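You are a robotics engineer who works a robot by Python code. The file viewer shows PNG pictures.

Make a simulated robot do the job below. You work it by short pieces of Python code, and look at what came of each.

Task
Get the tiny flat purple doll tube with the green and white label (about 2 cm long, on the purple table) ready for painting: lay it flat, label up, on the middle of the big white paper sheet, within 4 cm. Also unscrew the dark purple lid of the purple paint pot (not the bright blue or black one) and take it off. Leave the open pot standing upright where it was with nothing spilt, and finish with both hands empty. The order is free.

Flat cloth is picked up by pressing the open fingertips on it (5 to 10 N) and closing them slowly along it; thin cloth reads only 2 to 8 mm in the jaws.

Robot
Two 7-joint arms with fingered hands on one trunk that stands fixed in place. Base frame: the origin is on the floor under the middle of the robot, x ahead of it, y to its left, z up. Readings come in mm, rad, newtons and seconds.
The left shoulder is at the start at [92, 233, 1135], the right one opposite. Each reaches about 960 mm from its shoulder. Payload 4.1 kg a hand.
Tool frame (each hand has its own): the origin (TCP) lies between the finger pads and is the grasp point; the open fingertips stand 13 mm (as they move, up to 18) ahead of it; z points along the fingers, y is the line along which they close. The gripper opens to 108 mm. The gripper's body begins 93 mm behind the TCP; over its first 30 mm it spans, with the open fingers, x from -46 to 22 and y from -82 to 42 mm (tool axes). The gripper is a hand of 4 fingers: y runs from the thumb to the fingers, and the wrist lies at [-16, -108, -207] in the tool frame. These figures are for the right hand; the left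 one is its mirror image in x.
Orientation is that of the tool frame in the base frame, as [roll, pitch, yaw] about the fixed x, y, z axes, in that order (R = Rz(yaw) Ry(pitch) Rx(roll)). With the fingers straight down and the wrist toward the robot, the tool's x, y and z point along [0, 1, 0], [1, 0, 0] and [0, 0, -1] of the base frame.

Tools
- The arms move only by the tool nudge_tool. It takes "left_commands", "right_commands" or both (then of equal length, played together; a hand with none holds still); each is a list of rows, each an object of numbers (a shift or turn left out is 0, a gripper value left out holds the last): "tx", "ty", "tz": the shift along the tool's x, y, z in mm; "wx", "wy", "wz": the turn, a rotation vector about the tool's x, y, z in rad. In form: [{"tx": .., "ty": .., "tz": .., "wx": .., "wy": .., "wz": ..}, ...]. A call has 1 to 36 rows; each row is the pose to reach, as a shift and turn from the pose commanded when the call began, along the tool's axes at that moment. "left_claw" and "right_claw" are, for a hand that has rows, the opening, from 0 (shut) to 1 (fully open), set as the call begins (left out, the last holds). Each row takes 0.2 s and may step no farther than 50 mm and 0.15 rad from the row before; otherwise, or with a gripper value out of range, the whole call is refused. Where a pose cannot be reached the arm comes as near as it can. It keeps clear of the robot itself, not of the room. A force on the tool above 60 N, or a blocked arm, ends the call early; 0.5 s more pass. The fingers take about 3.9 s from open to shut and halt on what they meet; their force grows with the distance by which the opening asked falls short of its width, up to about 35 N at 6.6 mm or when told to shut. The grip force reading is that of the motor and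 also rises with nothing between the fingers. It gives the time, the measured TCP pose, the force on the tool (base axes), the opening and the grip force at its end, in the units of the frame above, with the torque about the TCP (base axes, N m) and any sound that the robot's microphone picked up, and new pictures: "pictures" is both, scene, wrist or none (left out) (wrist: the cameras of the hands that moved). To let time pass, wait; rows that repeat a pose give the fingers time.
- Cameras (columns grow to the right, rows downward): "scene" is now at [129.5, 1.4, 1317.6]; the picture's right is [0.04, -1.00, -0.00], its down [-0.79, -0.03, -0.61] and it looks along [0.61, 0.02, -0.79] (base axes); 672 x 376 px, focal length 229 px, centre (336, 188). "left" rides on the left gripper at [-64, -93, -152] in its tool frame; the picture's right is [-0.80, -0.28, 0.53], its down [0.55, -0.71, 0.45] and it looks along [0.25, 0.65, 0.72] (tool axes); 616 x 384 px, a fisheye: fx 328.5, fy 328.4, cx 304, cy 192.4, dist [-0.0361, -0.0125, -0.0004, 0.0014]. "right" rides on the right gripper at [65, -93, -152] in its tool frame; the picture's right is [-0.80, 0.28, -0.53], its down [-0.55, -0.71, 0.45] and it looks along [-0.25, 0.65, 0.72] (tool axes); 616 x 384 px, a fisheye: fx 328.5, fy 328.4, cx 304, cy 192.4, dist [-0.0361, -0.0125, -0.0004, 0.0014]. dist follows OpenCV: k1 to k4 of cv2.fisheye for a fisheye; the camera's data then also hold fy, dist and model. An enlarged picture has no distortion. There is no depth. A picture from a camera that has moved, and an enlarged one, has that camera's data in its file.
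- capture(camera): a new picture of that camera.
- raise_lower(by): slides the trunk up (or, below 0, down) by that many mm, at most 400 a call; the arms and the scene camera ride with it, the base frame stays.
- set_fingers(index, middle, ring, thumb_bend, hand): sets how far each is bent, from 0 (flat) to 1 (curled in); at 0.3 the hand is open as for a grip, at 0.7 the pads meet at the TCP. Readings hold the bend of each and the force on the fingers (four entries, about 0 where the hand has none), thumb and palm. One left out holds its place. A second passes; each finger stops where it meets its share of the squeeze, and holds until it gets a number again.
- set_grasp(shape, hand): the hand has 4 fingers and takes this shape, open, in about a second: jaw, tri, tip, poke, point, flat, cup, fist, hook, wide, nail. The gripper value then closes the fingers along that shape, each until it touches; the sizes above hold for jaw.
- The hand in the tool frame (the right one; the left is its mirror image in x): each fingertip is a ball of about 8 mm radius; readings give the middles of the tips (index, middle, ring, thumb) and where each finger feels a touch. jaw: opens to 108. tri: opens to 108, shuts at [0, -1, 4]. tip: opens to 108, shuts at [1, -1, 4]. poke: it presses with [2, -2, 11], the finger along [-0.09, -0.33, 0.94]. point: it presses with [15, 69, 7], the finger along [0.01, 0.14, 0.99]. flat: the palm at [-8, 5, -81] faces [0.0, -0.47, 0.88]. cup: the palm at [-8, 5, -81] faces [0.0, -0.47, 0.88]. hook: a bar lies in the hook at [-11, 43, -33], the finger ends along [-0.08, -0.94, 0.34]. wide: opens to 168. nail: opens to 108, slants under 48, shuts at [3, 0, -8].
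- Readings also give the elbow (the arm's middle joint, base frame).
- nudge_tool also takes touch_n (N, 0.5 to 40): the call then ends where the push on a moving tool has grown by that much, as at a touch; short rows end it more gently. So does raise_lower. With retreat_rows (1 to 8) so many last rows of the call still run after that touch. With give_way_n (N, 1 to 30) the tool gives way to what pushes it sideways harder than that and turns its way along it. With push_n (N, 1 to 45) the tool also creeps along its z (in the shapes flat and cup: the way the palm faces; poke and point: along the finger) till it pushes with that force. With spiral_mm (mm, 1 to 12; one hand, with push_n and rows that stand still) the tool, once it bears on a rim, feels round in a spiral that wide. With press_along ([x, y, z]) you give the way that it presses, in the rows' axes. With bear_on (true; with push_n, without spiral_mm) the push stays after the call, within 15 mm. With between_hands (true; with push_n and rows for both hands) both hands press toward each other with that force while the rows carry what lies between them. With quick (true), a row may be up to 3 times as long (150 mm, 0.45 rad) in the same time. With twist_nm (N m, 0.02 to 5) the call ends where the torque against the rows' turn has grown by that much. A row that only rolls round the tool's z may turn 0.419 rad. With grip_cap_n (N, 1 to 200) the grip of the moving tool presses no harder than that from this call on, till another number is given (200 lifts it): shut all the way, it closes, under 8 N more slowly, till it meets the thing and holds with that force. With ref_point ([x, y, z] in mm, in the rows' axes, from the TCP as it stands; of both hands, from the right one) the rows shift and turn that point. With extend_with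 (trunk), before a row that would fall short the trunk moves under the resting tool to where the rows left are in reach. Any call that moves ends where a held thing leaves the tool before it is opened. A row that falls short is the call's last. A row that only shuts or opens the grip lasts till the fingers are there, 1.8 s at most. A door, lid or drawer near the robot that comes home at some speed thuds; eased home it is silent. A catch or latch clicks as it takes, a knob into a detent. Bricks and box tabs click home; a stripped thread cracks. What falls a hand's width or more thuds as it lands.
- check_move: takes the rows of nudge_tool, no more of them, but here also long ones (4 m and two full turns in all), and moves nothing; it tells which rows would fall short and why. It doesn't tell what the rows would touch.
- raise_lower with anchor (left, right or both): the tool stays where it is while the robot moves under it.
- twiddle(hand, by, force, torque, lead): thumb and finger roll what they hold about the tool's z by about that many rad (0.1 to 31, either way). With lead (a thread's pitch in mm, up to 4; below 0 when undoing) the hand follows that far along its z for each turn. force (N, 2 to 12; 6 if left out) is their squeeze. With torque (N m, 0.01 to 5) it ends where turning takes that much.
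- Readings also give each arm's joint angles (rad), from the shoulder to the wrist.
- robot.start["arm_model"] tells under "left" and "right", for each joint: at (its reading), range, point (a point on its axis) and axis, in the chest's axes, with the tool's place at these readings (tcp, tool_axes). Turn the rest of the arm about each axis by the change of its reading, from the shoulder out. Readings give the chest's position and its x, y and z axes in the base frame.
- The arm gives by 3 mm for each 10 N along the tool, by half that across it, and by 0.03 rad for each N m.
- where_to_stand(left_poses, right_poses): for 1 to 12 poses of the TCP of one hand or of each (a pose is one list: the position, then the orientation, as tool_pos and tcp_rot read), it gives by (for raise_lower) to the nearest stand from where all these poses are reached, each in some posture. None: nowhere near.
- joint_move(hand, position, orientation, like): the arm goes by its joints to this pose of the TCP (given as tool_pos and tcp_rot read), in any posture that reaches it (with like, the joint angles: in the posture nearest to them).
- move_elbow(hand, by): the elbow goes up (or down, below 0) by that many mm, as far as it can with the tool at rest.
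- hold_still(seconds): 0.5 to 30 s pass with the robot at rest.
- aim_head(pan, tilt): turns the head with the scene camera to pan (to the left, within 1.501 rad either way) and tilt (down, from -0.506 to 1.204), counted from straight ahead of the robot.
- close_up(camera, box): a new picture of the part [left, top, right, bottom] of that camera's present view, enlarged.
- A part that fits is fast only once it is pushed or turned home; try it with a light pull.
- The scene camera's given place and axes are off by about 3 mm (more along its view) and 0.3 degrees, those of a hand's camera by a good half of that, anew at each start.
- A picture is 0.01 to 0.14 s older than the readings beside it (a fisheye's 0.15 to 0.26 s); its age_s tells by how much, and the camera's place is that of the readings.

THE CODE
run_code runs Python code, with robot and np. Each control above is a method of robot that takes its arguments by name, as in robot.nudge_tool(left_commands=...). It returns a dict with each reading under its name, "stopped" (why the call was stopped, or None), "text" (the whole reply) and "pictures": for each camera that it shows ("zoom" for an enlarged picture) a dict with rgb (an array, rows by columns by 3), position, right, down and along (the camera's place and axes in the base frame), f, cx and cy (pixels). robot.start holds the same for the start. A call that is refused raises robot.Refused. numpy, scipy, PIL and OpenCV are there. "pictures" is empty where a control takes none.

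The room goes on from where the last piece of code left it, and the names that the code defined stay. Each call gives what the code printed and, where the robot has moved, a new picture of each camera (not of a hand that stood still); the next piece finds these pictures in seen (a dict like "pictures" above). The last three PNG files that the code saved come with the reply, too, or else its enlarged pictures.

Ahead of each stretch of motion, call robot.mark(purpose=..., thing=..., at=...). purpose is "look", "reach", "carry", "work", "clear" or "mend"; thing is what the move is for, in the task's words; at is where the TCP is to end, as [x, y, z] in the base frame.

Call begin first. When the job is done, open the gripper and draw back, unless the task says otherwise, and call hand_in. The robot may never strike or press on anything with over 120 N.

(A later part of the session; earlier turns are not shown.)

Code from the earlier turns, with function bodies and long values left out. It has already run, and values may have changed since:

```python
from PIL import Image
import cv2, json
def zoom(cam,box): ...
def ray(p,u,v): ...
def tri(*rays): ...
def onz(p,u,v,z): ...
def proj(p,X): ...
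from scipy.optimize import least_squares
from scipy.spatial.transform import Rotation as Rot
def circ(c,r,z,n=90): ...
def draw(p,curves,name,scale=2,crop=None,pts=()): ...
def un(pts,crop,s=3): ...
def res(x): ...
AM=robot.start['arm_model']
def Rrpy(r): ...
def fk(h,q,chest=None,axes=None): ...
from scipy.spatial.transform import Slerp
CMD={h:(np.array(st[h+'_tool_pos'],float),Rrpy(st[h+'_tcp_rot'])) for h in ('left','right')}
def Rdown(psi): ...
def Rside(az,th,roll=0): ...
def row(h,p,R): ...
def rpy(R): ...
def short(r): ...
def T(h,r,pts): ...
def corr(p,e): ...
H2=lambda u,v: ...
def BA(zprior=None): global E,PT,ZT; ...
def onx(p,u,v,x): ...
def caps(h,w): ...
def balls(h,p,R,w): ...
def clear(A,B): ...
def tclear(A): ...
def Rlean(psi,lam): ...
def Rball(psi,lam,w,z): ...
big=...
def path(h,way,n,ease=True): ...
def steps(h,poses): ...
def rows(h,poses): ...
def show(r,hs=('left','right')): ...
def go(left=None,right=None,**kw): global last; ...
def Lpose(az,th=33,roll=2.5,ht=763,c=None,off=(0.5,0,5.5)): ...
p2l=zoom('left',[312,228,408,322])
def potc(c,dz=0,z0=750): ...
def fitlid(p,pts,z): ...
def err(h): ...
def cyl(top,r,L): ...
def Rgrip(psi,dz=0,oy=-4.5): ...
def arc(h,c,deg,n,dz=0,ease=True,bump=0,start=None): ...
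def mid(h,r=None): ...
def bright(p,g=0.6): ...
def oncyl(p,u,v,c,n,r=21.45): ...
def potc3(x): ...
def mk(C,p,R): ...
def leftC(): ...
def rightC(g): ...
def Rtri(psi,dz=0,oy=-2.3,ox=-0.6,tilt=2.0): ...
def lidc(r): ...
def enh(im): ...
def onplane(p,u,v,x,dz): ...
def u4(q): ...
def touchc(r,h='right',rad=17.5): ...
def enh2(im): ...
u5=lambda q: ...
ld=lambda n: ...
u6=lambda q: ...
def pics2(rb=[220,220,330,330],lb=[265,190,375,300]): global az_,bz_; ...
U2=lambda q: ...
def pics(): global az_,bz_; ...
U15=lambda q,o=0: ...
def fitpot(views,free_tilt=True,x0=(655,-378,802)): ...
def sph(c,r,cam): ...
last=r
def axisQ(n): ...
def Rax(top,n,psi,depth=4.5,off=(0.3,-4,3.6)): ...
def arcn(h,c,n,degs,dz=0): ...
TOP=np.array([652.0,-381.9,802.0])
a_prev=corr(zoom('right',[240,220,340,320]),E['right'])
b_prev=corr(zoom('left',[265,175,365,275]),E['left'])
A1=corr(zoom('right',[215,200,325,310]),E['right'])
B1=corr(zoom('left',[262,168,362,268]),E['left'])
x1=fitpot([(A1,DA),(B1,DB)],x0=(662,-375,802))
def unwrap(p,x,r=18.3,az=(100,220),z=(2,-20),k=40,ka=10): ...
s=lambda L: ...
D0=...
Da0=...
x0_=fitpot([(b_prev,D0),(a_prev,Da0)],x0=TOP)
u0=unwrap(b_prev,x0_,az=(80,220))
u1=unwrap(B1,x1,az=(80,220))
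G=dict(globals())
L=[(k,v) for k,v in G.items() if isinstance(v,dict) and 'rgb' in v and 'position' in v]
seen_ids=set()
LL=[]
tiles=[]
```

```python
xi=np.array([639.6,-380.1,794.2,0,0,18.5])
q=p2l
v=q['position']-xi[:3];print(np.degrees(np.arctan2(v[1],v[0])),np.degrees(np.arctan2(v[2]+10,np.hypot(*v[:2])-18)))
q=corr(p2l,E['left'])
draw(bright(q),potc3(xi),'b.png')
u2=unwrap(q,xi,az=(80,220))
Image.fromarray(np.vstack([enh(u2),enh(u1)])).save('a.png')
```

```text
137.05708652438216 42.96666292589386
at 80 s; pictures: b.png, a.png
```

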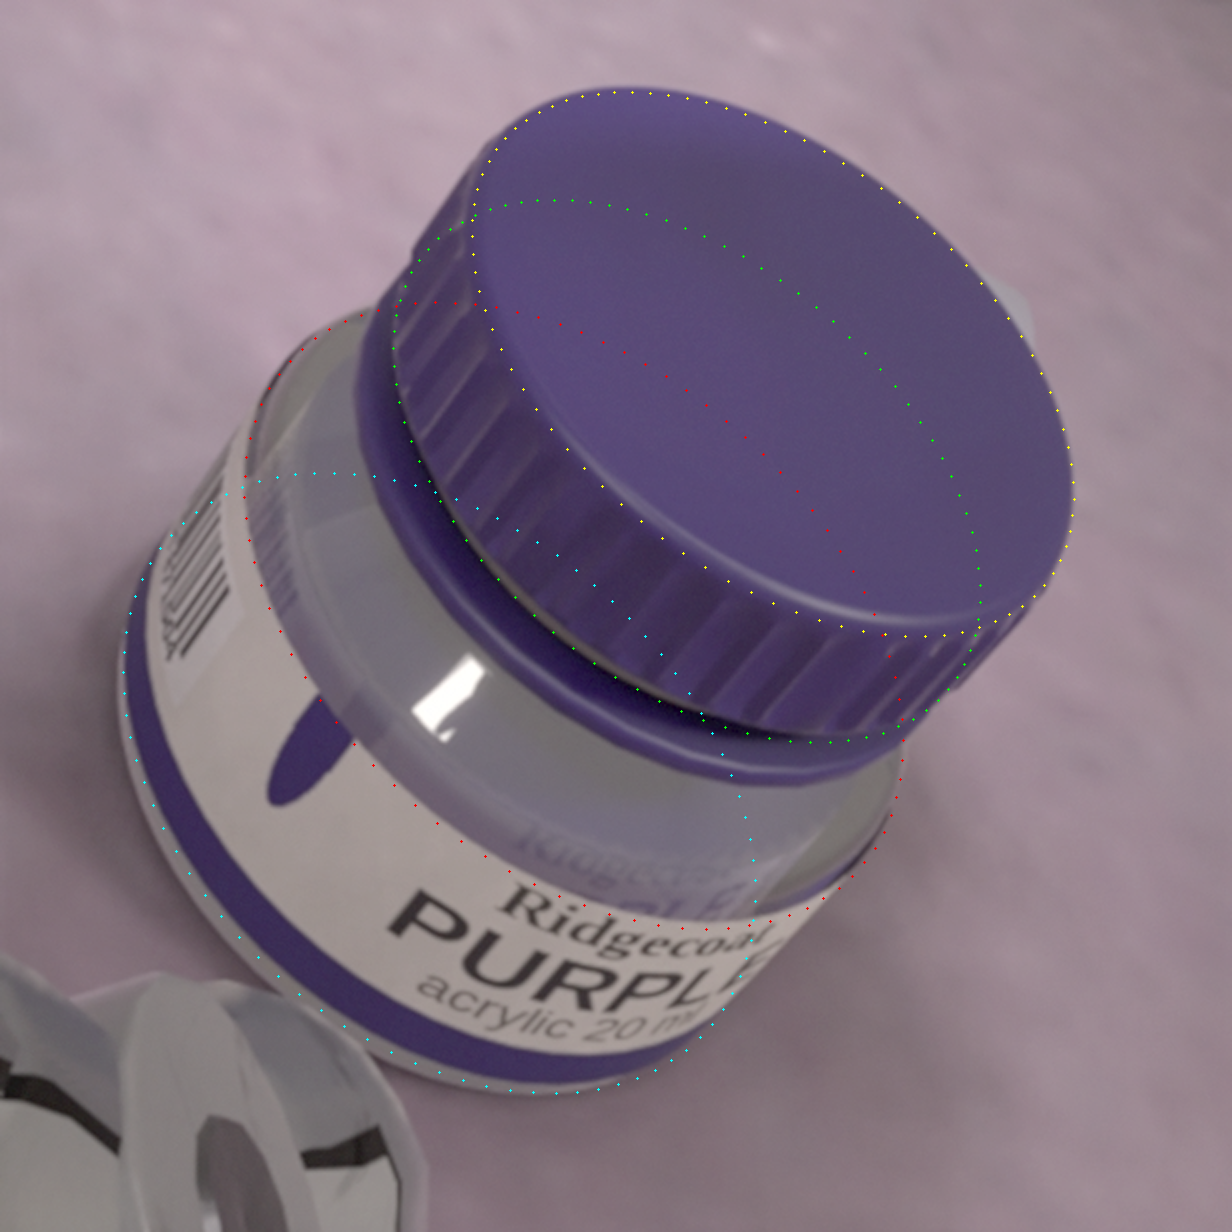

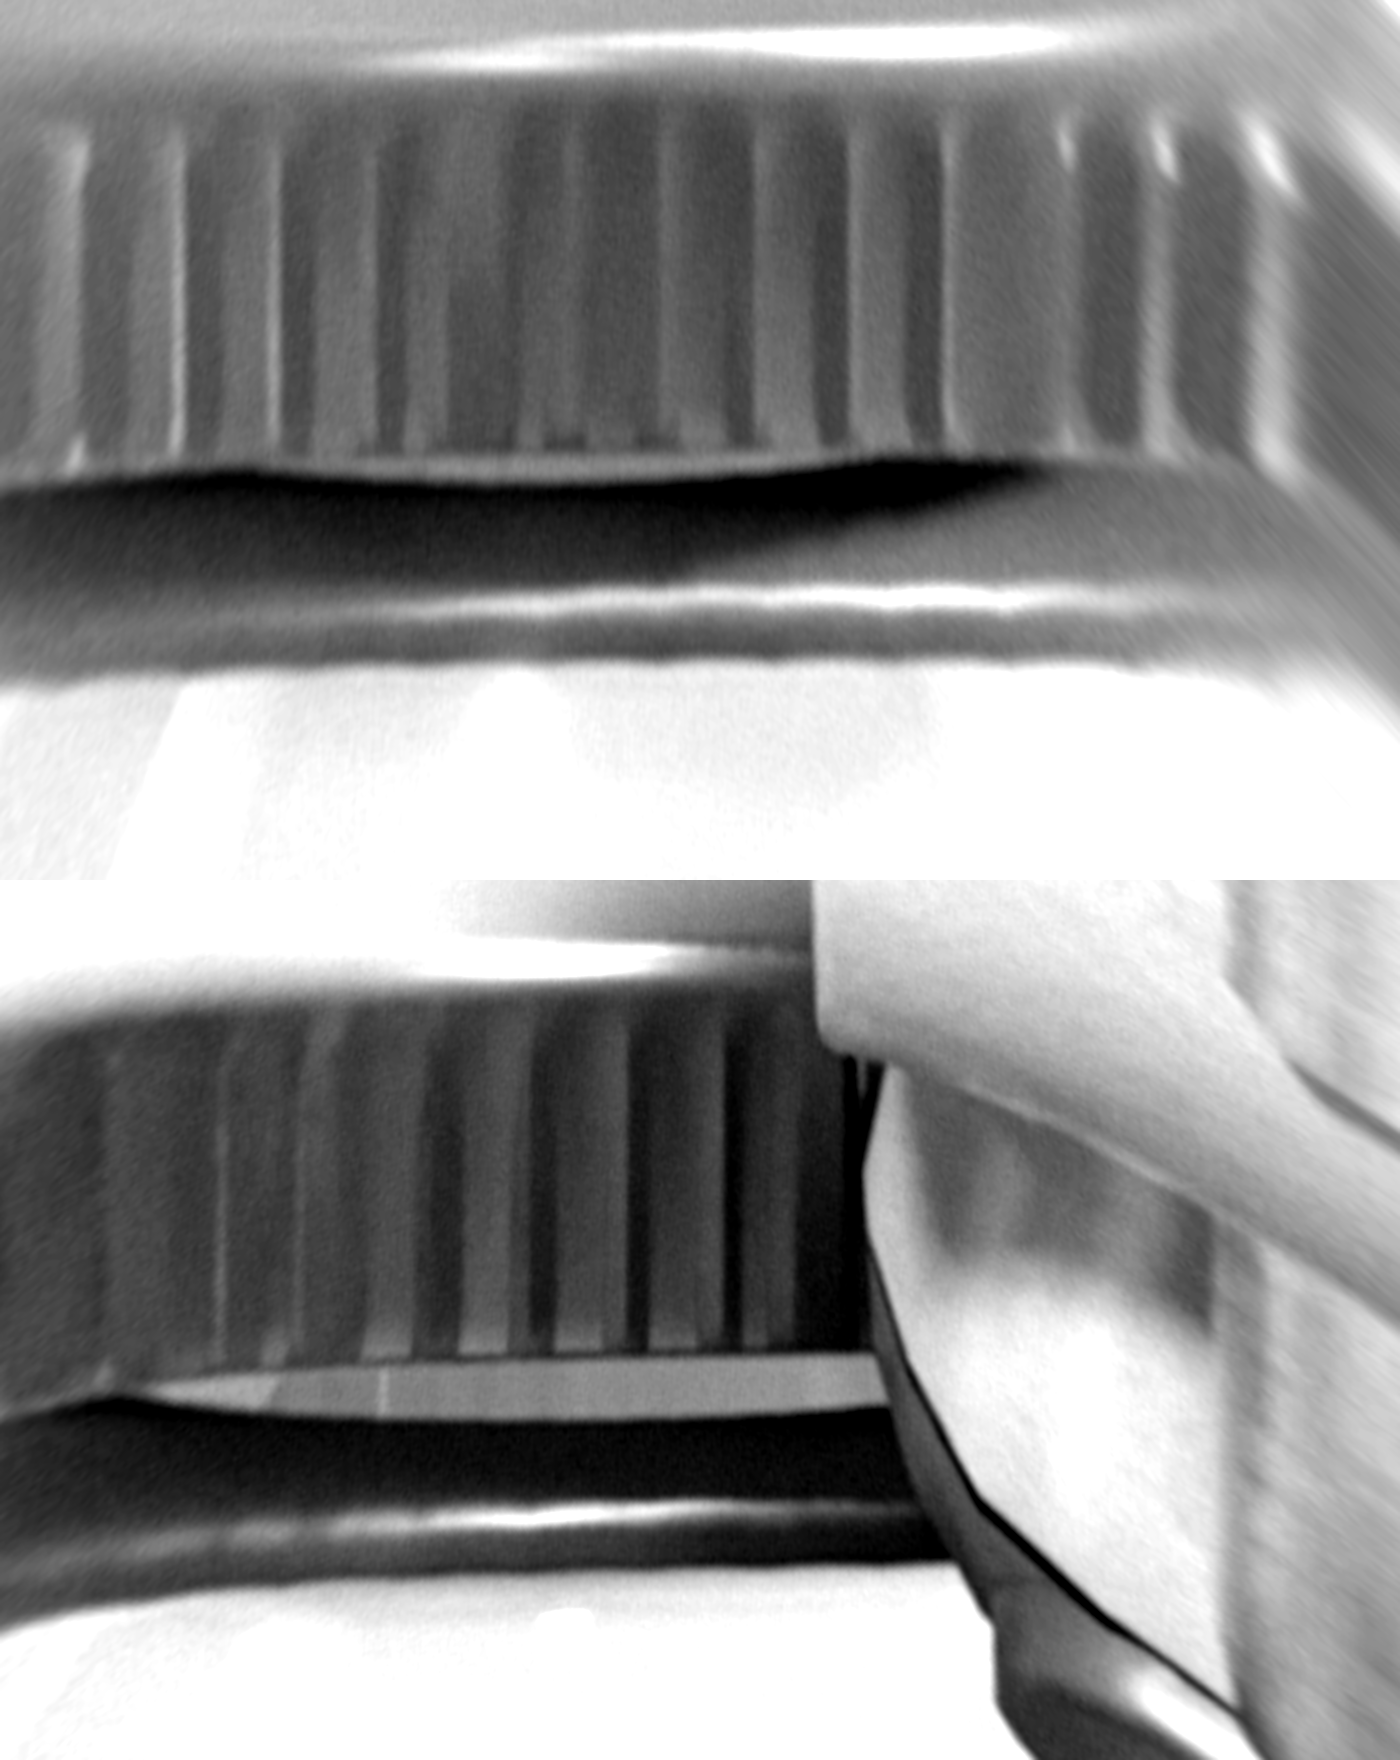

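```python
def sph(p,c,r):
    d=c-p['position'];d/=np.linalg.norm(d);u=np.cross(d,[0,0,1]);u/=np.linalg.norm(u);v=np.cross(d,u);t=np.linspace(0,2*np.pi,90)
    return c+r*(np.outer(np.cos(t),u)+np.outer(np.sin(t),v))
tp=T('right',last,last['right_fingertips']);tl_=T('left',last,last['left_fingertips'])
tc=T('right',last,[t for t in last['right_touch'] if t]);tcl=T('left',last,[t for t in last['left_touch'] if t])
for q,nm in ((A1,'a.png'),(B1,'b.png')):
    draw(bright(q),[sph(q,c,8) for c in (tp[0],tp[1],tp[3],tl_[0],tl_[3])],nm,pts=[*tc,*tcl])
print([k for k,v in G.items() if isinstance(v,dict) and 'right_fingertips' in v])
for k,v in G.items():
    if isinstance(v,dict) and 'right_fingertips' in v: print(k,v['t'],v['right_shape'],v['right_fingertips'],v['right_finger forces'],v['right_torque'],v['right_width'])
```

```text
['st', 'r', 'last']
st 0.0 jaw [[8.6, 60.7, 4.0], [-9.4, 61.3, 4.4], [-28.5, 61.5, -0.2], [-7.6, -60.8, 1.5]] [0.0, 0.0, 0.0, 0.0, 0.1, 0.0] [0.0, -0.01, 0.01] 107.7
r 80.3 tri [[10.5, 16.4, 6.9], [-11.6, -8.2, -5.3], [-26.7, -4.9, -71.4], [-0.2, -17.3, 1.4]] [23.4, 0.1, 0.0, 0.0, 23.9, 0.1] [-0.12, 0.0, -0.09] 9.8
last 80.3 tri [[10.5, 16.4, 6.9], [-11.6, -8.2, -5.3], [-26.7, -4.9, -71.4], [-0.2, -17.3, 1.4]] [23.4, 0.1, 0.0, 0.0, 23.9, 0.1] [-0.12, 0.0, -0.09] 9.8
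at 80 s; pictures: a.png, b.png
```

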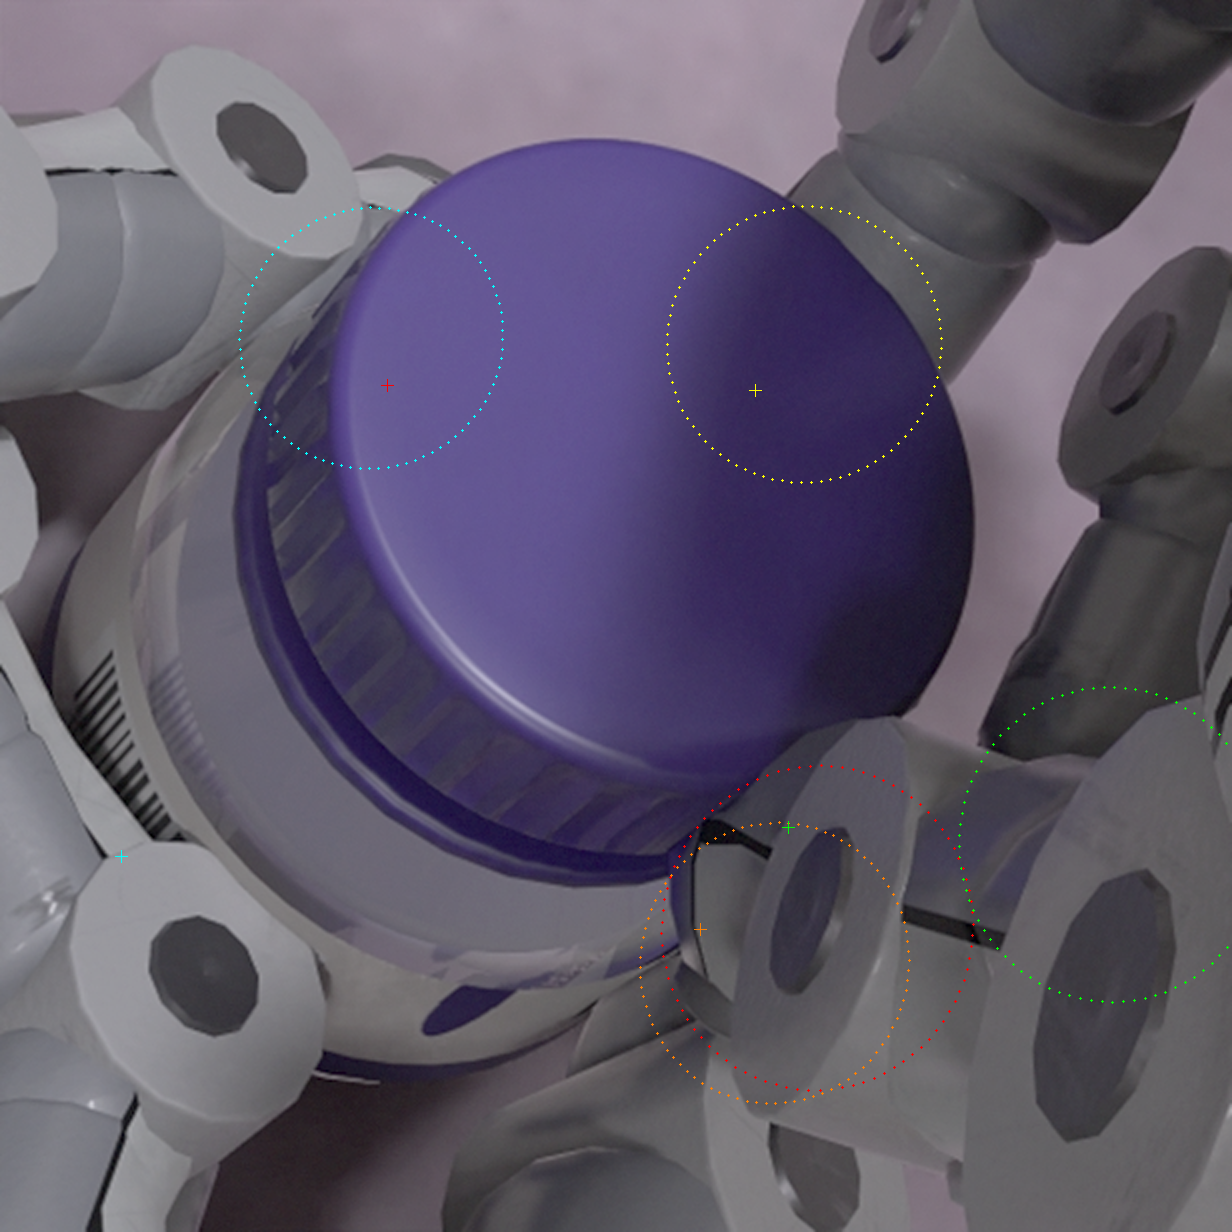

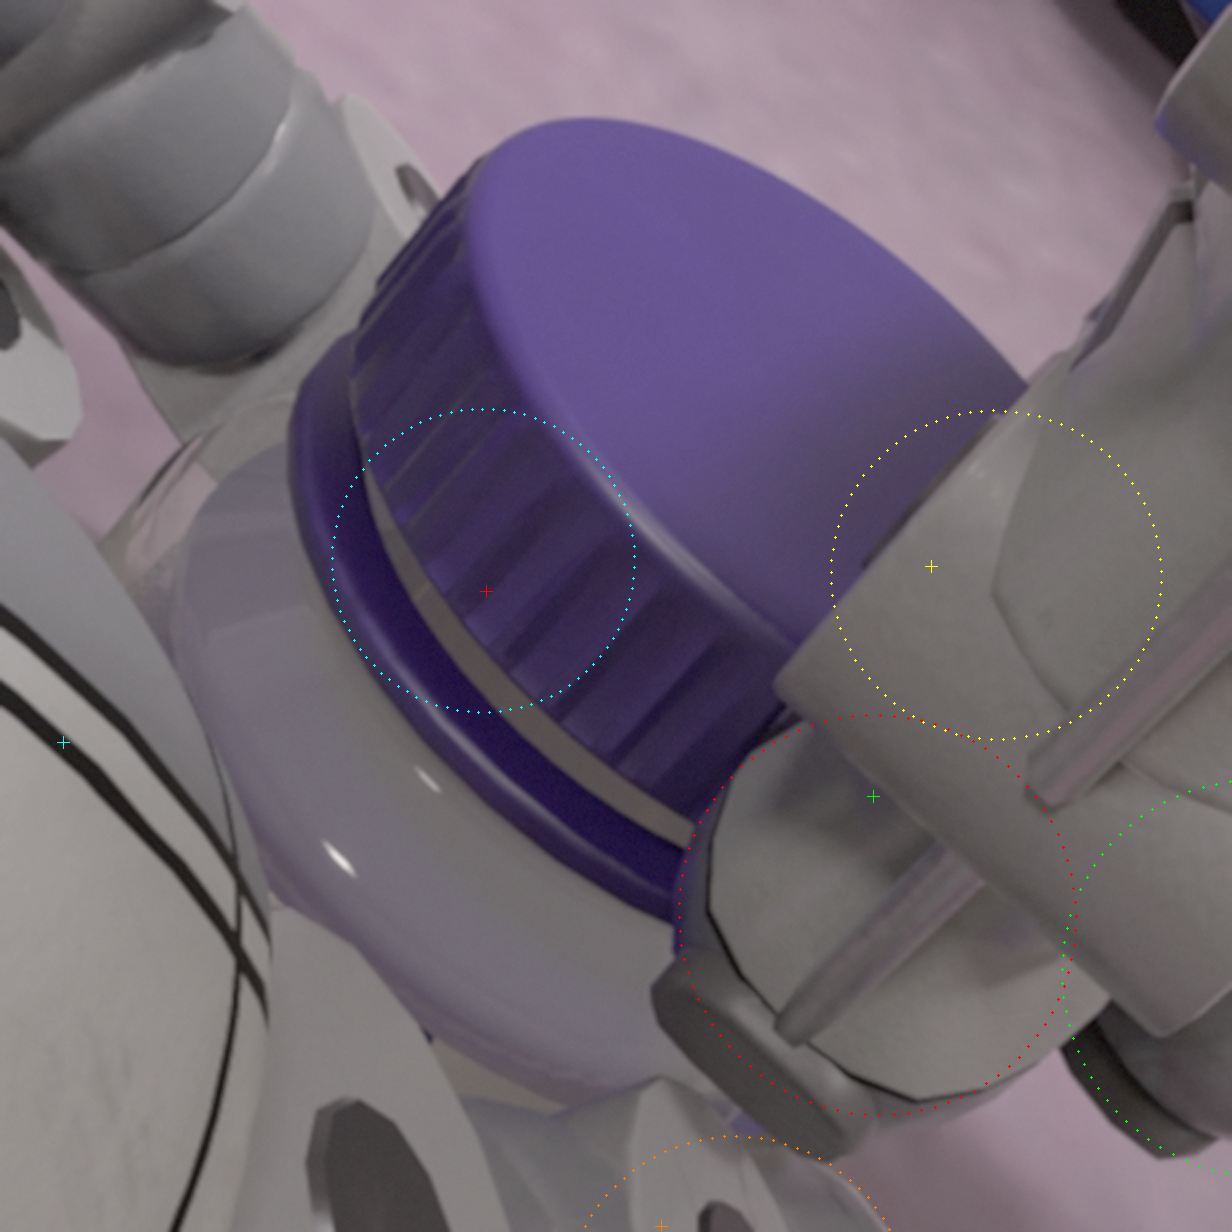

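```python
def RsR(d,th,n=(0,0,1),roll=0):
    a,t=np.radians([d,th]);dd=np.array([np.cos(a),np.sin(a),0]);z=dd*np.cos(t)-np.array([0,0,np.sin(t)]);y=np.array([np.sin(a),-np.cos(a),0])
    return axisQ(n)[1]@Rot.from_rotvec(dd*np.radians(roll)).as_matrix()@np.stack([np.cross(y,z),y,z],1)
def Spose(top,n,d,th=19,past=13,depth=5,tipc=(1.5,-1.5,4.5),roll=0):
    nn,Q=axisQ(n);R=RsR(d,th,n,roll);a=np.radians(d)
    return np.array(top)+Q@np.array([past*np.cos(a),past*np.sin(a),-depth])-R@np.array(tipc),R
top=np.array([659,-382,802.])
p0,R0=CMD['right']
for d0 in (60,75):
    pre=Spose(top+[0,0,28],(0,0,1),d0,past=5)
    P=[(p0-R0[:,0]*12+[0,0,6],R0),(p0-R0[:,0]*12+[0,0,25],R0),pre]+[Spose(top,(0,0,1),d) for d in range(d0,150,10)]
    cm=robot.check_move(right_commands=rows('right',P));print(d0,cm['text'])
def ik(h,p,R,q0,chest,axes):
    rg=np.array(AM[h]['range'])
    def f(q):
        pp,RR,_=fk(h,q,chest,axes);return np.r_[(pp-p)/100,Rot.from_matrix(RR@R.T).as_rotvec()*2,(q-q0)*0.01]
    s=least_squares(f,np.clip(q0,rg[:,0]+1e-3,rg[:,1]-1e-3),bounds=(rg[:,0],rg[:,1]));return s.x,np.abs(s.fun[:6]).max()
q=np.array(last['right_joint angles'])
for p,R in path('right',[Spose(top,(0,0,1),60)],8)+[Spose(top,(0,0,1),d) for d in range(70,150,10)]:
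    q,e=ik('right',p,R,q,last['chest position'],last['chest axes']);print(q.round(2),round(e,3),fk('right',q,last['chest position'],last['chest axes'])[2][[3,5]].round().ravel())
```

```text
60 right hand would fall short: row 10, 11, 12 (row 10: the arm is stretched; short by 1.0 mm and 0.07 rad; no clear posture reaches the last pose from here; with extend_with the robot looks for a place from which the rows are in reach)
right fingertips at the last pose, as now bent (base frame): [[657.0, -358.0, 802.0], [655.0, -388.0, 785.0], [709.0, -429.0, 792.0], [642.0, -389.0, 794.0]]
75 right hand would fall short: row 9, 10, 11 (row 9: the arm is stretched; short by 1.0 mm and 0.157 rad; no clear posture reaches the last pose from here; with extend_with the robot looks for a place from which the rows are in reach)
right fingertips at the last pose, as now bent (base frame): [[655.0, -359.0, 802.0], [656.0, -388.0, 785.0], [713.0, -425.0, 792.0], [643.0, -390.0, 794.0]]
[ 1.13  1.31 -1.51  1.98  0.75 -1.15  2.06] 0.0 [ 300. -559. 1121.  553. -356. 1012.]
[ 1.05  1.36 -1.47  1.99  0.65 -0.99  2.13] 0.0 [ 278. -573. 1117.  535. -379. 1003.]
[ 0.93  1.41 -1.42  1.98  0.51 -0.79  2.24] 0.0 [ 252. -585. 1107.  516. -406.  986.]
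[ 0.75  1.42 -1.29  1.93  0.31 -0.58  2.38] 0.0 [ 226. -595. 1085.  498. -433.  961.]
[ 0.5   1.37 -1.04  1.85  0.1  -0.39  2.51] 0.0 [ 197. -599. 1041.  485. -457.  932.]
[ 0.29  1.24 -0.77  1.76 -0.03 -0.23  2.51] 0.0 [ 169. -590.  981.  476. -476.  900.]
[ 0.18  1.1  -0.59  1.68 -0.07 -0.08  2.46] 0.0 [ 150. -571.  932.  471. -488.  871.]
[ 0.13  1.01 -0.51  1.62 -0.08  0.02  2.42] 0.0 [ 142. -555.  901.  470. -496.  849.]
[ 0.24  1.09 -0.64  1.49 -0.05  0.27  2.44] 0.0 [ 168. -567.  931.  493. -527.  849.]
[ 0.36  1.12 -0.78  1.33 -0.07  0.54  2.47] 0.0 [ 198. -567.  949.  520. -553.  849.]
[ 0.49  1.1  -0.9   1.14 -0.1   0.8   2.49] 0.0 [ 233. -556.  958.  552. -575.  849.]
[ 0.62  1.04 -1.01  0.9  -0.14  1.08  2.48] 0.0 [ 274. -535.  960.  587. -590.  849.]
[ 0.76  0.92 -1.14  0.59 -0.15  1.4   2.44] 0.0 [ 322. -497.  957.  625. -600.  849.]
[ 1.04  0.76 -2.57  0.33  1.02  1.75  2.19] 0.02 [ 380. -444.  976.  659. -601.  851.]
[ 1.07  0.76 -2.57  0.32  0.93  1.8   2.15] 0.139 [ 386. -440.  983.  671. -590.  865.]
[ 1.09  0.75 -2.57  0.3   0.82  1.85  2.1 ] 0.248 [ 392. -436.  990.  684. -577.  880.]
at 80 s; pictures: scene
```

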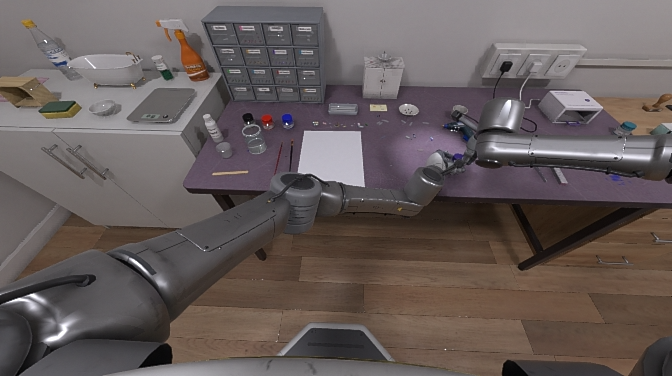

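```python
def rightS(hw,mb=0.9):
    # hw: half distance between the tips' middles
    s=(hw-28)/32.5;m=lambda a,b:np.array(a)+s*(np.array(b)-np.array(a))
    it=m((2,28,5),(1,61,3.5));idp=m((3,35,-10),(2,57,-12.5));ip=m((6,41,-37),(5,49,-39))
    tt=m((-1,-28,5),(-7.6,-61,1.5));ti=m((-1,-33,-16),(-6.5,-55,-18));tm=m((0,-37,-51),(-1.5,-44,-53));tc=np.array((3,-28,-98))
    return [('itip',it,idp,7.5),('idip',idp,idp,9.5),('imid',idp,ip,8),('ipip',ip,ip,11),('iprox',ip,(9,32,-82),10),('ttip',tt,ti,8.5),('tip',ti,ti,12),('tmid',ti,tm,9.5),('tmcp',tm,tm,15),('tmeta',tm*.7+tc*.3,tc,20),
      ('mprox',(-11,35,-78),(-11,28,-32),10),('mmid',(-11,28,-32),(-10,1,-36),9),('rprox',(-30,32,-82),(-28.5,22,-40),11),('rmid',(-28.5,22,-40),(-27,-6,-44),10),
      ('palm1',(9,27,-88),(0,-50,-145),18),('palm2',(-33,27,-88),(-32,-50,-145),18),('base',(-16,-75,-163),(-16,-108,-207),45),('cam',(68,-100,-160),(68,-100,-160),24)]
def leftB():
    C=leftC();C+=[('idip',C[0][2],C[0][2],9.5),('tip',C[5][2],C[5][2],12),('tmcp',C[6][2],C[6][2],15),('cam',(-68,-100,-160),(-68,-100,-160),24),('base',(16,-75,-163),(16,-108,-207),45)]
    return mk(C,np.array(last['left_tool_pos']),Rrpy(last['left_tcp_rot']))
LB=leftB();n1=[x1[3],x1[4],1]
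for d in (40,50,60,70,80,90,100,110):
    p,R=Spose(x1[:3],n1,d)
    print(d,[clear(mk(rightS(hw),p,R),LB) for hw in (19,27)],tclear(mk(rightS(19),p,R)))
Q=axisQ(n1)[1];print((tl_-x1[:3])@Q,(tcl-x1[:3])@Q)
pre=Spose(top+[0,0,30],(0,0,1),75,past=5)
P=[(p0-R0[:,0]*k+[0,0,z],R0) for k,z in ((2,0),(6,1),(10,4),(12,10),(12,18))]
sv=CMD['right'];CMD['right']=P[-1];P+=path('right',[pre],13);CMD['right']=sv
print(steps('right',P),short(robot.check_move(right_commands=rows('right',P))))
for p,R in P: print(p.round(),clear(mk(rightS(27)+[('mtip',(-10,27,5),(-10,35,-10),8)],p,R),LB),(p+R@np.array([-10,27,5])).round())
```

```text
40 [(3.3, 'rmid', 'ttip'), (3.3, 'rmid', 'ttip')] (20.0, 'rprox')
50 [(2.3, 'itip', 'idip'), (3.9, 'tip', 'tip')] (19.0, 'rprox')
60 [(0.0, 'itip', 'idip'), (1.7, 'tip', 'tip')] (18.2, 'rprox')
70 [(-1.3, 'itip', 'idip'), (0.8, 'tip', 'tip')] (17.4, 'rprox')
80 [(-1.7, 'itip', 'imid'), (-0.4, 'itip', 'idip')] (16.8, 'rprox')
90 [(-2.9, 'itip', 'imid'), (-2.1, 'itip', 'imid')] (16.2, 'palm2')
100 [(-3.2, 'itip', 'imid'), (-4.6, 'itip', 'imid')] (15.2, 'palm2')
110 [(-2.5, 'itip', 'imid'), (-6.6, 'itip', 'imid')] (14.6, 'palm2')
[[ 21.182  -3.381 -28.904]
 [-33.32   43.159 -21.532]
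 [-33.334  66.716 -31.513]
 [-22.595 -13.136 -31.354]] [[ 17.59   -2.56  -28.102]
 [ -4.547  22.938 -29.1  ]
 [-19.323  -9.068 -30.819]]
(np.float64(8.0), np.float64(0.11992636468333534)) {}
[ 654. -386.  804.] (1.0, 'ttip', 'tip') [ 666. -411.  797.]
[ 652. -388.  805.] (0.2, 'ttip', 'tip') [ 663. -414.  797.]
[ 649. -391.  808.] (2.2, 'ttip', 'tip') [ 660. -417.  800.]
[ 647. -393.  813.] (7.9, 'ttip', 'tip') [ 659. -418.  806.]
[ 647. -393.  821.] (15.9, 'ttip', 'tip') [ 659. -418.  814.]
[ 648. -392.  822.] (16.4, 'ttip', 'tip') [ 660. -417.  813.]
[ 649. -391.  822.] (17.1, 'ttip', 'tip') [ 662. -416.  813.]
[ 650. -391.  822.] (17.9, 'ttip', 'tip') [ 664. -414.  812.]
[ 651. -390.  823.] (18.8, 'ttip', 'tmid') [ 667. -411.  812.]
[ 652. -389.  823.] (19.6, 'ttip', 'tmid') [ 670. -409.  811.]
[ 653. -388.  824.] (20.3, 'ttip', 'tmid') [ 672. -406.  811.]
[ 655. -387.  825.] (21.1, 'ttip', 'tmcp') [ 675. -403.  811.]
[ 656. -386.  825.] (21.6, 'ttip', 'tmcp') [ 678. -400.  812.]
[ 657. -385.  826.] (22.1, 'ttip', 'tmcp') [ 680. -397.  812.]
[ 658. -384.  826.] (22.6, 'ttip', 'tmcp') [ 683. -394.  813.]
[ 659. -383.  826.] (23.0, 'ttip', 'tip') [ 684. -391.  814.]
[ 660. -383.  827.] (23.2, 'ttip', 'tip') [ 686. -389.  815.]
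[ 661. -382.  827.] (23.3, 'ttip', 'tip') [ 687. -388.  816.]
at 80 s; pictures: scene
```

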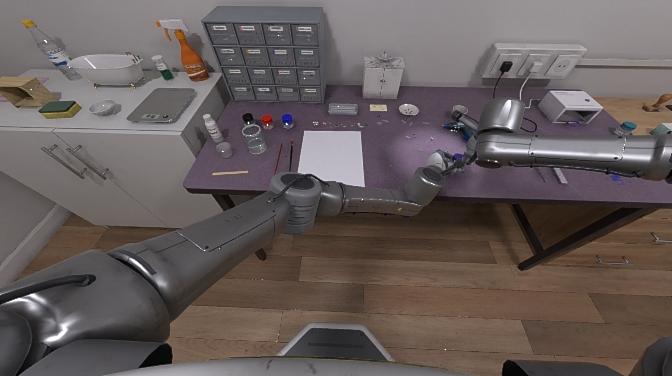

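```python
pre=Spose(top+[0,0,28],(0,0,1),55,past=8)
P=[(p0-R0[:,0]*k+[0,0,z],R0) for k,z in ((2,0),(6,1.5),(10,5),(12,11),(12,19))]
sv=CMD['right'];CMD['right']=P[-1];P+=path('right',[(P[-1][0]*0.5+pre[0]*0.5+[0,0,7],Slerp([0,1],Rot.from_matrix([R0,pre[1]]))(0.4).as_matrix()),pre],13);CMD['right']=sv
LBig=big(balls('left',np.array(last['left_tool_pos']),Rrpy(last['left_tcp_rot']),35))
cl=[clear(big(balls('right',p,R,45)),LBig) for p,R in P];print(min(cl),steps('right',P))
cm=short(robot.check_move(right_commands=rows('right',P)));print(cm)
if min(cl)[0]>8 and not cm:
    robot.mark(purpose='mend',thing='dark purple lid of the purple paint pot',at=[float(v) for v in P[-1][0]])
    r=go(right=P,right_claw=0.45)
    r=robot.set_grasp(shape='tip',hand='right');last=r;show(r);print(r['right_fingertips'],r['left_touch'],r['left_fingertips'])
```

```text
(31.7, np.str_('tmcp'), np.str_('tmeta')) (np.float64(8.0), np.float64(0.11206315864456377))
{}
t 84.5 stopped None {'left_touch': [[-2.9, 29.7, 0.9], [7.4, 16.1, -26.8], None, [0.2, -8.1, 0.7]], "right joints allow a turn about the tool's z of": [2.967, -6.109]}
  left [645.8, -387.2, 771.4] [-3.033, 1.116, 1.88] F [0.6, -0.1, -0.8] T [0.01, -0.02, -0.01] w 30.0 g 46.4 ff [30.4, 29.5, 0.0, 0.1, 33.7, 0.1] tips [-4.2, 32.7, 3.8] [-0.6, -12.1, 4.7]
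  right [661.8, -381.0, 822.3] [3.137, -1.237, 0.961] F [0.1, 0.4, -0.3] T [0.0, 0.0, 0.02] w 47.7 g 0.1 ff [0.0, 0.0, 0.0, 0.0, 0.0, 0.0] tips [9.4, 31.4, 5.6] [-2.9, -32.9, 2.4]
t 85.3 stopped None {'left_touch': [[-2.8, 30.6, 0.9], [8.0, 14.3, -26.8], None, [-0.1, -7.5, 0.2]], 'right_touch': [None, None, None, [-11.5, -62.2, 8.1]]}
  left [644.3, -386.2, 771.4] [-3.035, 1.119, 1.877] F [-2.9, 1.3, -1.4] T [-0.04, -0.09, 0.09] w 30.0 g 45.7 ff [30.3, 28.6, 0.0, 0.1, 32.9, 0.1] tips [-4.2, 32.7, 3.8] [-0.6, -12.1, 4.7]
  right [663.2, -382.1, 823.1] [3.136, -1.239, 0.957] F [2.6, -1.3, 0.8] T [0.0, 0.02, -0.04] w 105.4 g 0.1 ff [0.1, 0.0, 0.1, 0.0, 0.0, 0.1] tips [0.1, 61.7, 2.6] [-7.0, -55.1, 3.4]
[[0.1, 61.7, 2.6], [-10.5, -4.1, -46.5], [-27.0, -8.5, -60.2], [-7.0, -55.1, 3.4]] [[-2.8, 30.6, 0.9], [8.0, 14.3, -26.8], None, [-0.1, -7.5, 0.2]] [[-4.2, 32.7, 3.8], [11.8, -11.7, -51.2], [27.0, -3.7, -71.2], [-0.6, -12.1, 4.7]]
at 85 s; pictures: scene, right, left
```

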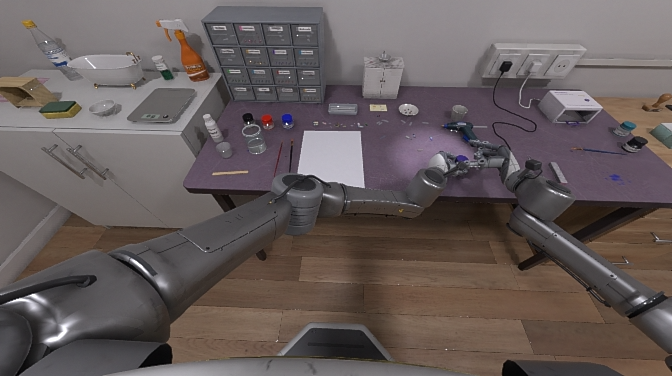

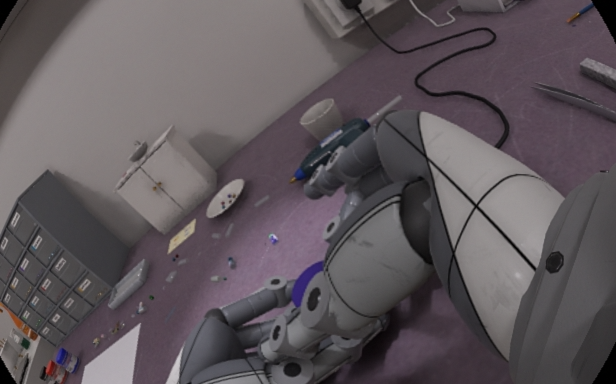

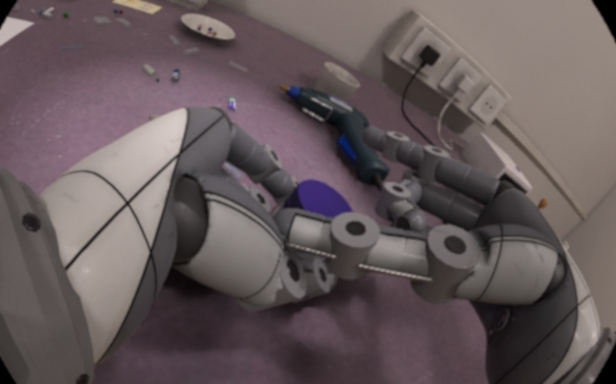

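```python
A2=corr(zoom('right',[265,245,375,355]),E['right']);B2=corr(zoom('left',[262,168,362,268]),E['left']);S2=corr(zoom('scene',[440,145,490,175]),E['scene'])
Image.fromarray(bright(A2)['rgb']).save('a.png');Image.fromarray(bright(B2)['rgb']).save('b.png');Image.fromarray(bright(S2)['rgb']).resize((1344,752),Image.BICUBIC).save('c.png')
```

```text
at 85 s; pictures: a.png, b.png, c.png
```

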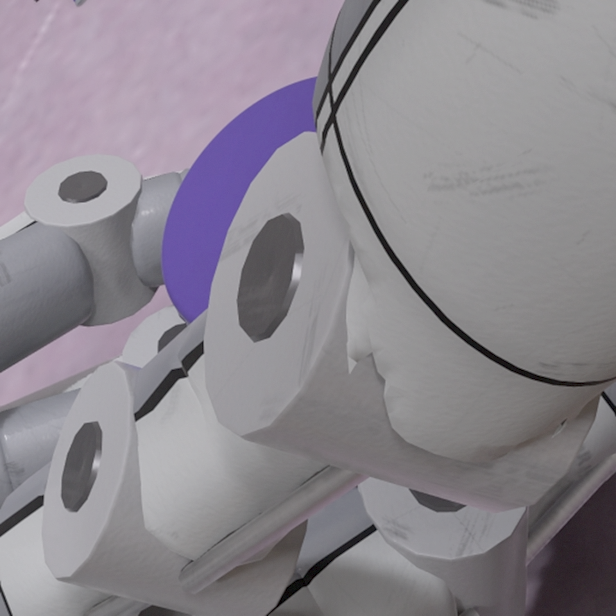

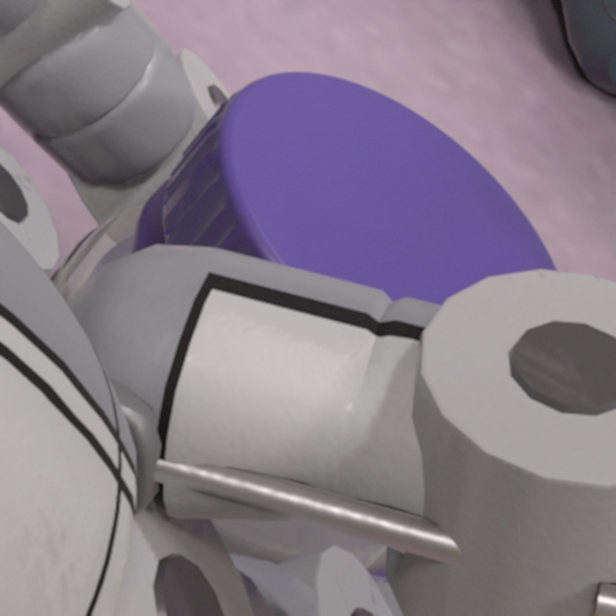

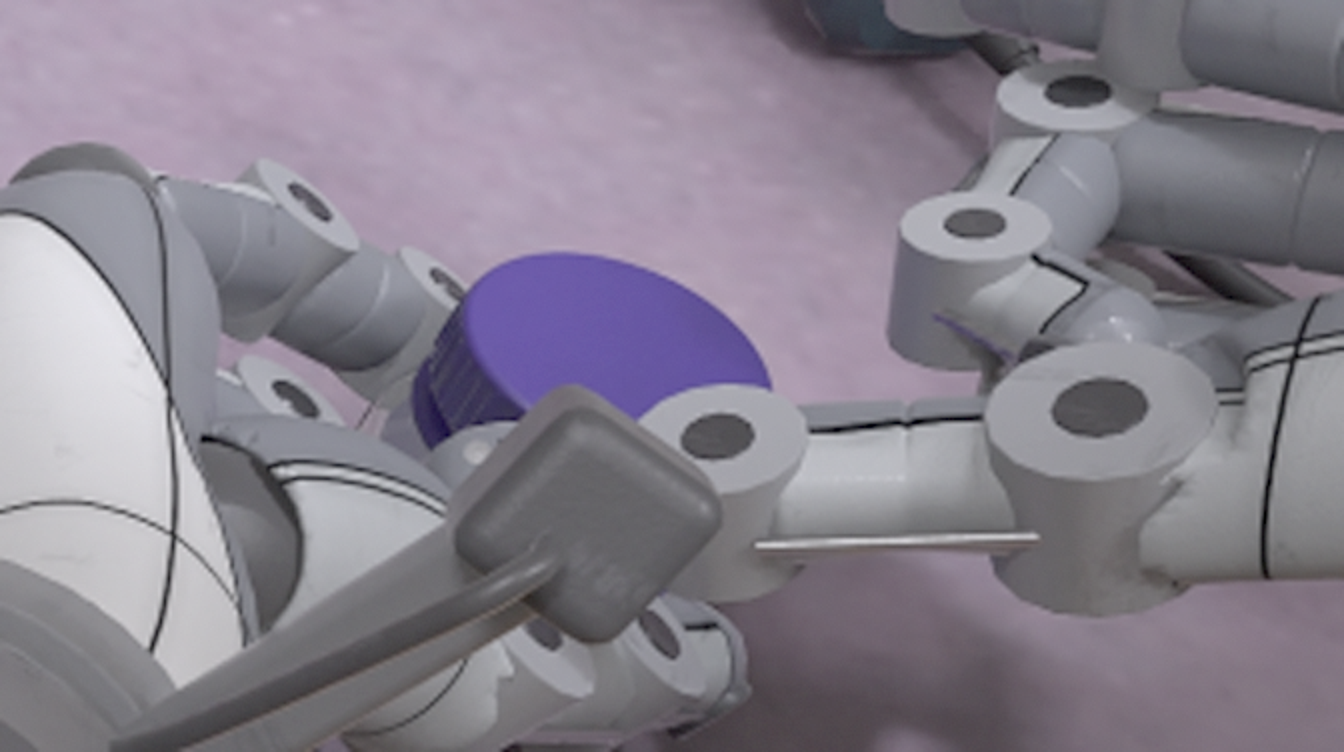

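```python
def fitpot2(views,r=None,x0=(660,-381,802),wt=1.0):
    r=r or last;tc=T('left',r,[t for t in r['left_touch'] if t])
    def f(x):
        n=axisQ([x[3],x[4],1])[0];out=[]
        for p,D in views:
            for k,(rr,dz) in dict(top=(18.5,0),lb=(18.2,-9.9),lt=(21.45,-23.6)).items():
                c=x[:3]+n*dz
                for u,v in D.get(k,[]):
                    o,d=ray(p,u,v);X=o+d*np.dot(c-o,n)/np.dot(d,n);out.append(np.linalg.norm(X-c)-rr-(x[5]-18.5 if k=='top' else 0))
        q=tc-x[:3];q=q-np.outer(q@n,n)
        return np.r_[out,(np.linalg.norm(q,axis=1)-20.6)*wt*0.5,(x[5]-18.7)*2,(x[:3]-x0)/100]
    s=least_squares(f,[*x0,0,0,18.5],x_scale=[1,1,1,.03,.03,.3]);print(s.x,s.fun.std());return s.x
h2_=lambda L:[((u+.5)/2-.5,(v+.5)/2-.5) for u,v in L]
V=[(A2,{'top':[(310,78),(270,94),(230,123),(195,161),(172,205),(162,255),(172,298)]}),
   (B2,{'top':[(260,79),(300,71),(350,81),(400,104),(460,147),(510,198),(548,255)],'lb':[(162,215),(164,238)]}),
   (S2,{'top':h2_([(500,264),(560,252),(620,261),(680,286),(730,322),(765,368)])})]
x2=fitpot2(V)
draw(bright(B2),potc3(x2),'b.png');draw(bright(S2),potc3(x2),'c.png')
print(last['left_joint angles'],err('left'),err('right'))
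```

```text
[ 654.469 -379.415  801.791   -0.039   -0.087   18.6  ] 0.6585534450962824
[1.114, -0.152, -1.545, 0.888, -0.264, -0.613, 3.018] [1.502 1.85  1.315] [ 1.103 -1.907 -1.947]
at 85 s; pictures: b.png, c.png
```

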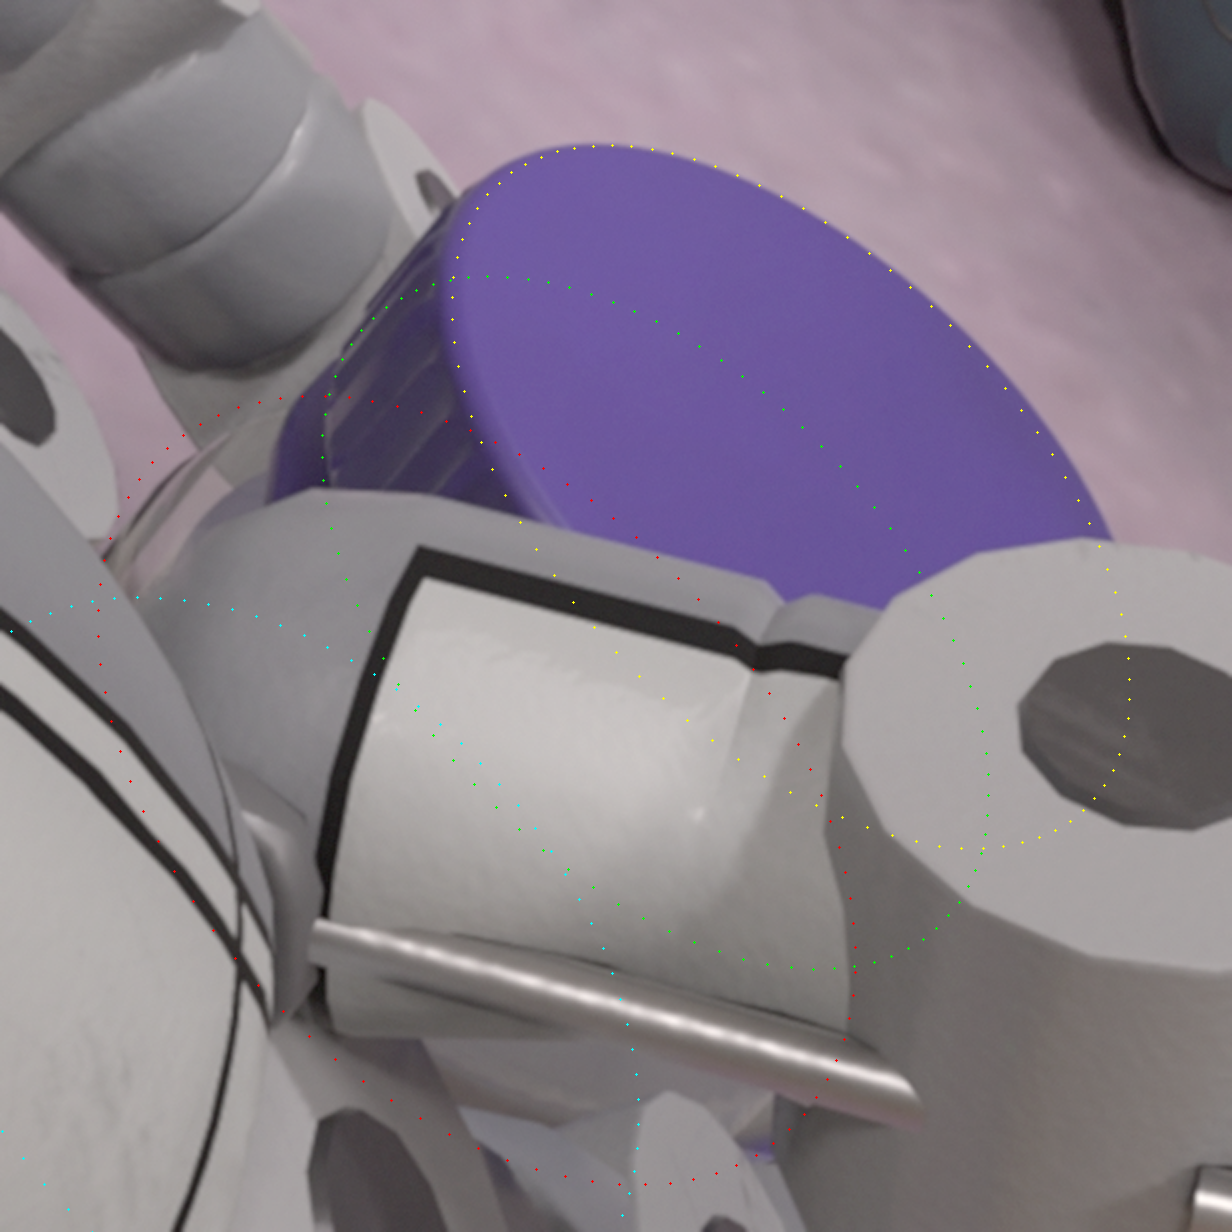

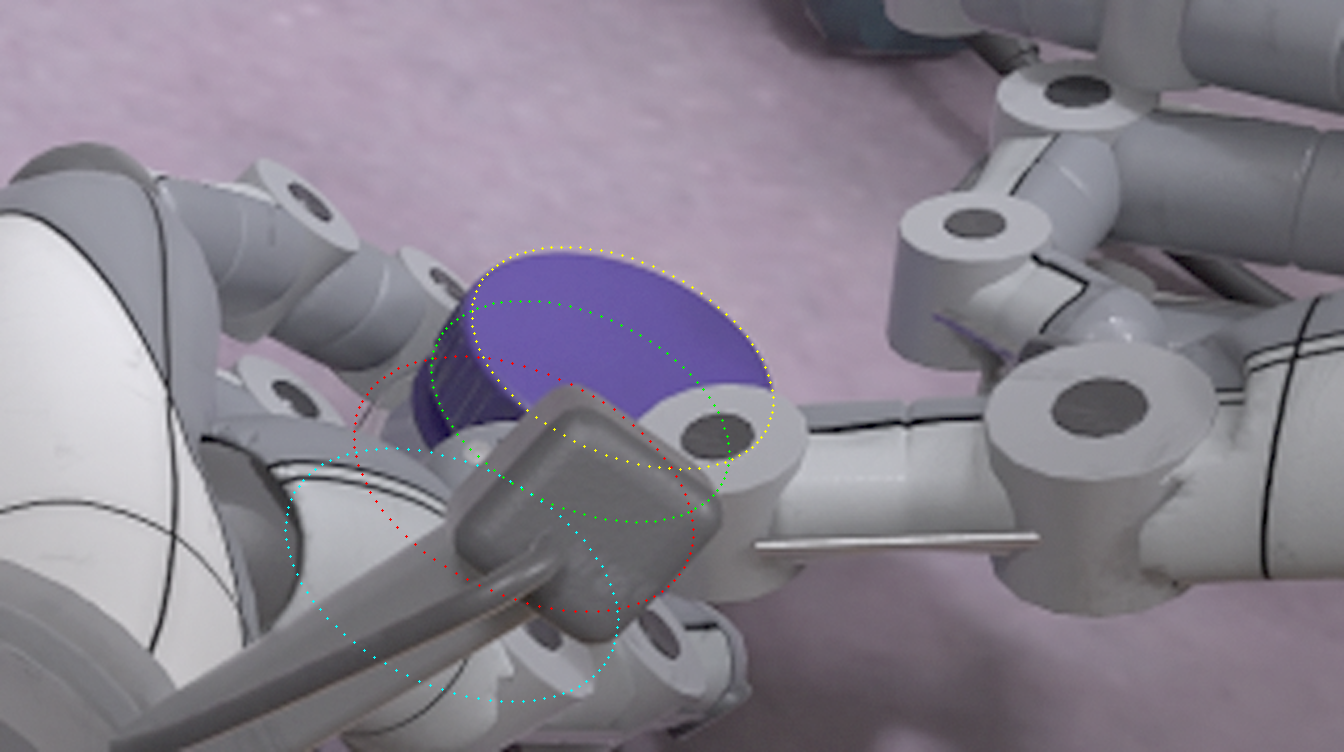

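```python
TOP=np.array([655.7,-380.2,801.6]);NA=[-0.01,-0.087,1]
e=np.array([0,-1,-2.5])
p,R=Spose(TOP,NA,55,past=12,depth=5-15)
P=path('right',[(p-e,R)],11)
robot.mark(purpose='reach',thing='dark purple lid of the purple paint pot',at=[float(v) for v in Spose(TOP,NA,55,past=12)[0]])
r=go(right=P,right_claw=0.43);print(r['right_fingertips'],r['right_bend'],err('right'))
A2=corr(zoom('right',[255,235,365,345]),E['right']);B2=corr(zoom('left',[262,168,382,288]),E['left']);S2=corr(zoom('scene',[440,145,490,175]),E['scene'])
x2=np.r_[TOP,NA[:2],18.5]
draw(bright(A2),potc3(x2),'a.png');draw(bright(B2),potc3(x2),'b.png');draw(bright(S2),potc3(x2),'c.png')
```

```text
t 87.9 stopped None {'left_touch': [[-3.5, 30.4, 1.2], [7.9, 15.0, -26.1], None, [0.5, -8.1, 1.2]], "right joints allow a turn about the tool's z of": [1.047, -5.934]}
  left [646.5, -388.3, 770.8] [-3.033, 1.116, 1.877] F [0.3, 0.8, -0.8] T [-0.02, -0.02, 0.0] w 30.0 g 46.3 ff [30.5, 28.7, 0.1, 0.1, 33.2, 0.1] tips [-4.2, 32.7, 3.8] [-0.6, -12.1, 4.7]
  right [661.5, -373.9, 811.5] [-2.987, -1.305, 0.807] F [0.5, -0.1, 0.4] T [-0.07, 0.01, -0.01] w 45.6 g 0.0 ff [0.0, 0.0, 0.1, 0.1, 0.0, 0.1] tips [-0.4, 30.7, 3.7] [-3.4, -32.1, 2.9]
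[[-0.4, 30.7, 3.7], [-10.3, -4.2, -51.2], [-26.4, -7.6, -59.4], [-3.4, -32.1, 2.9]] [0.53, 0.93, 0.95, 0.53] [ 0.511  1.108 -3.103]
at 88 s; pictures: scene, right, a.png, b.png, c.png
```

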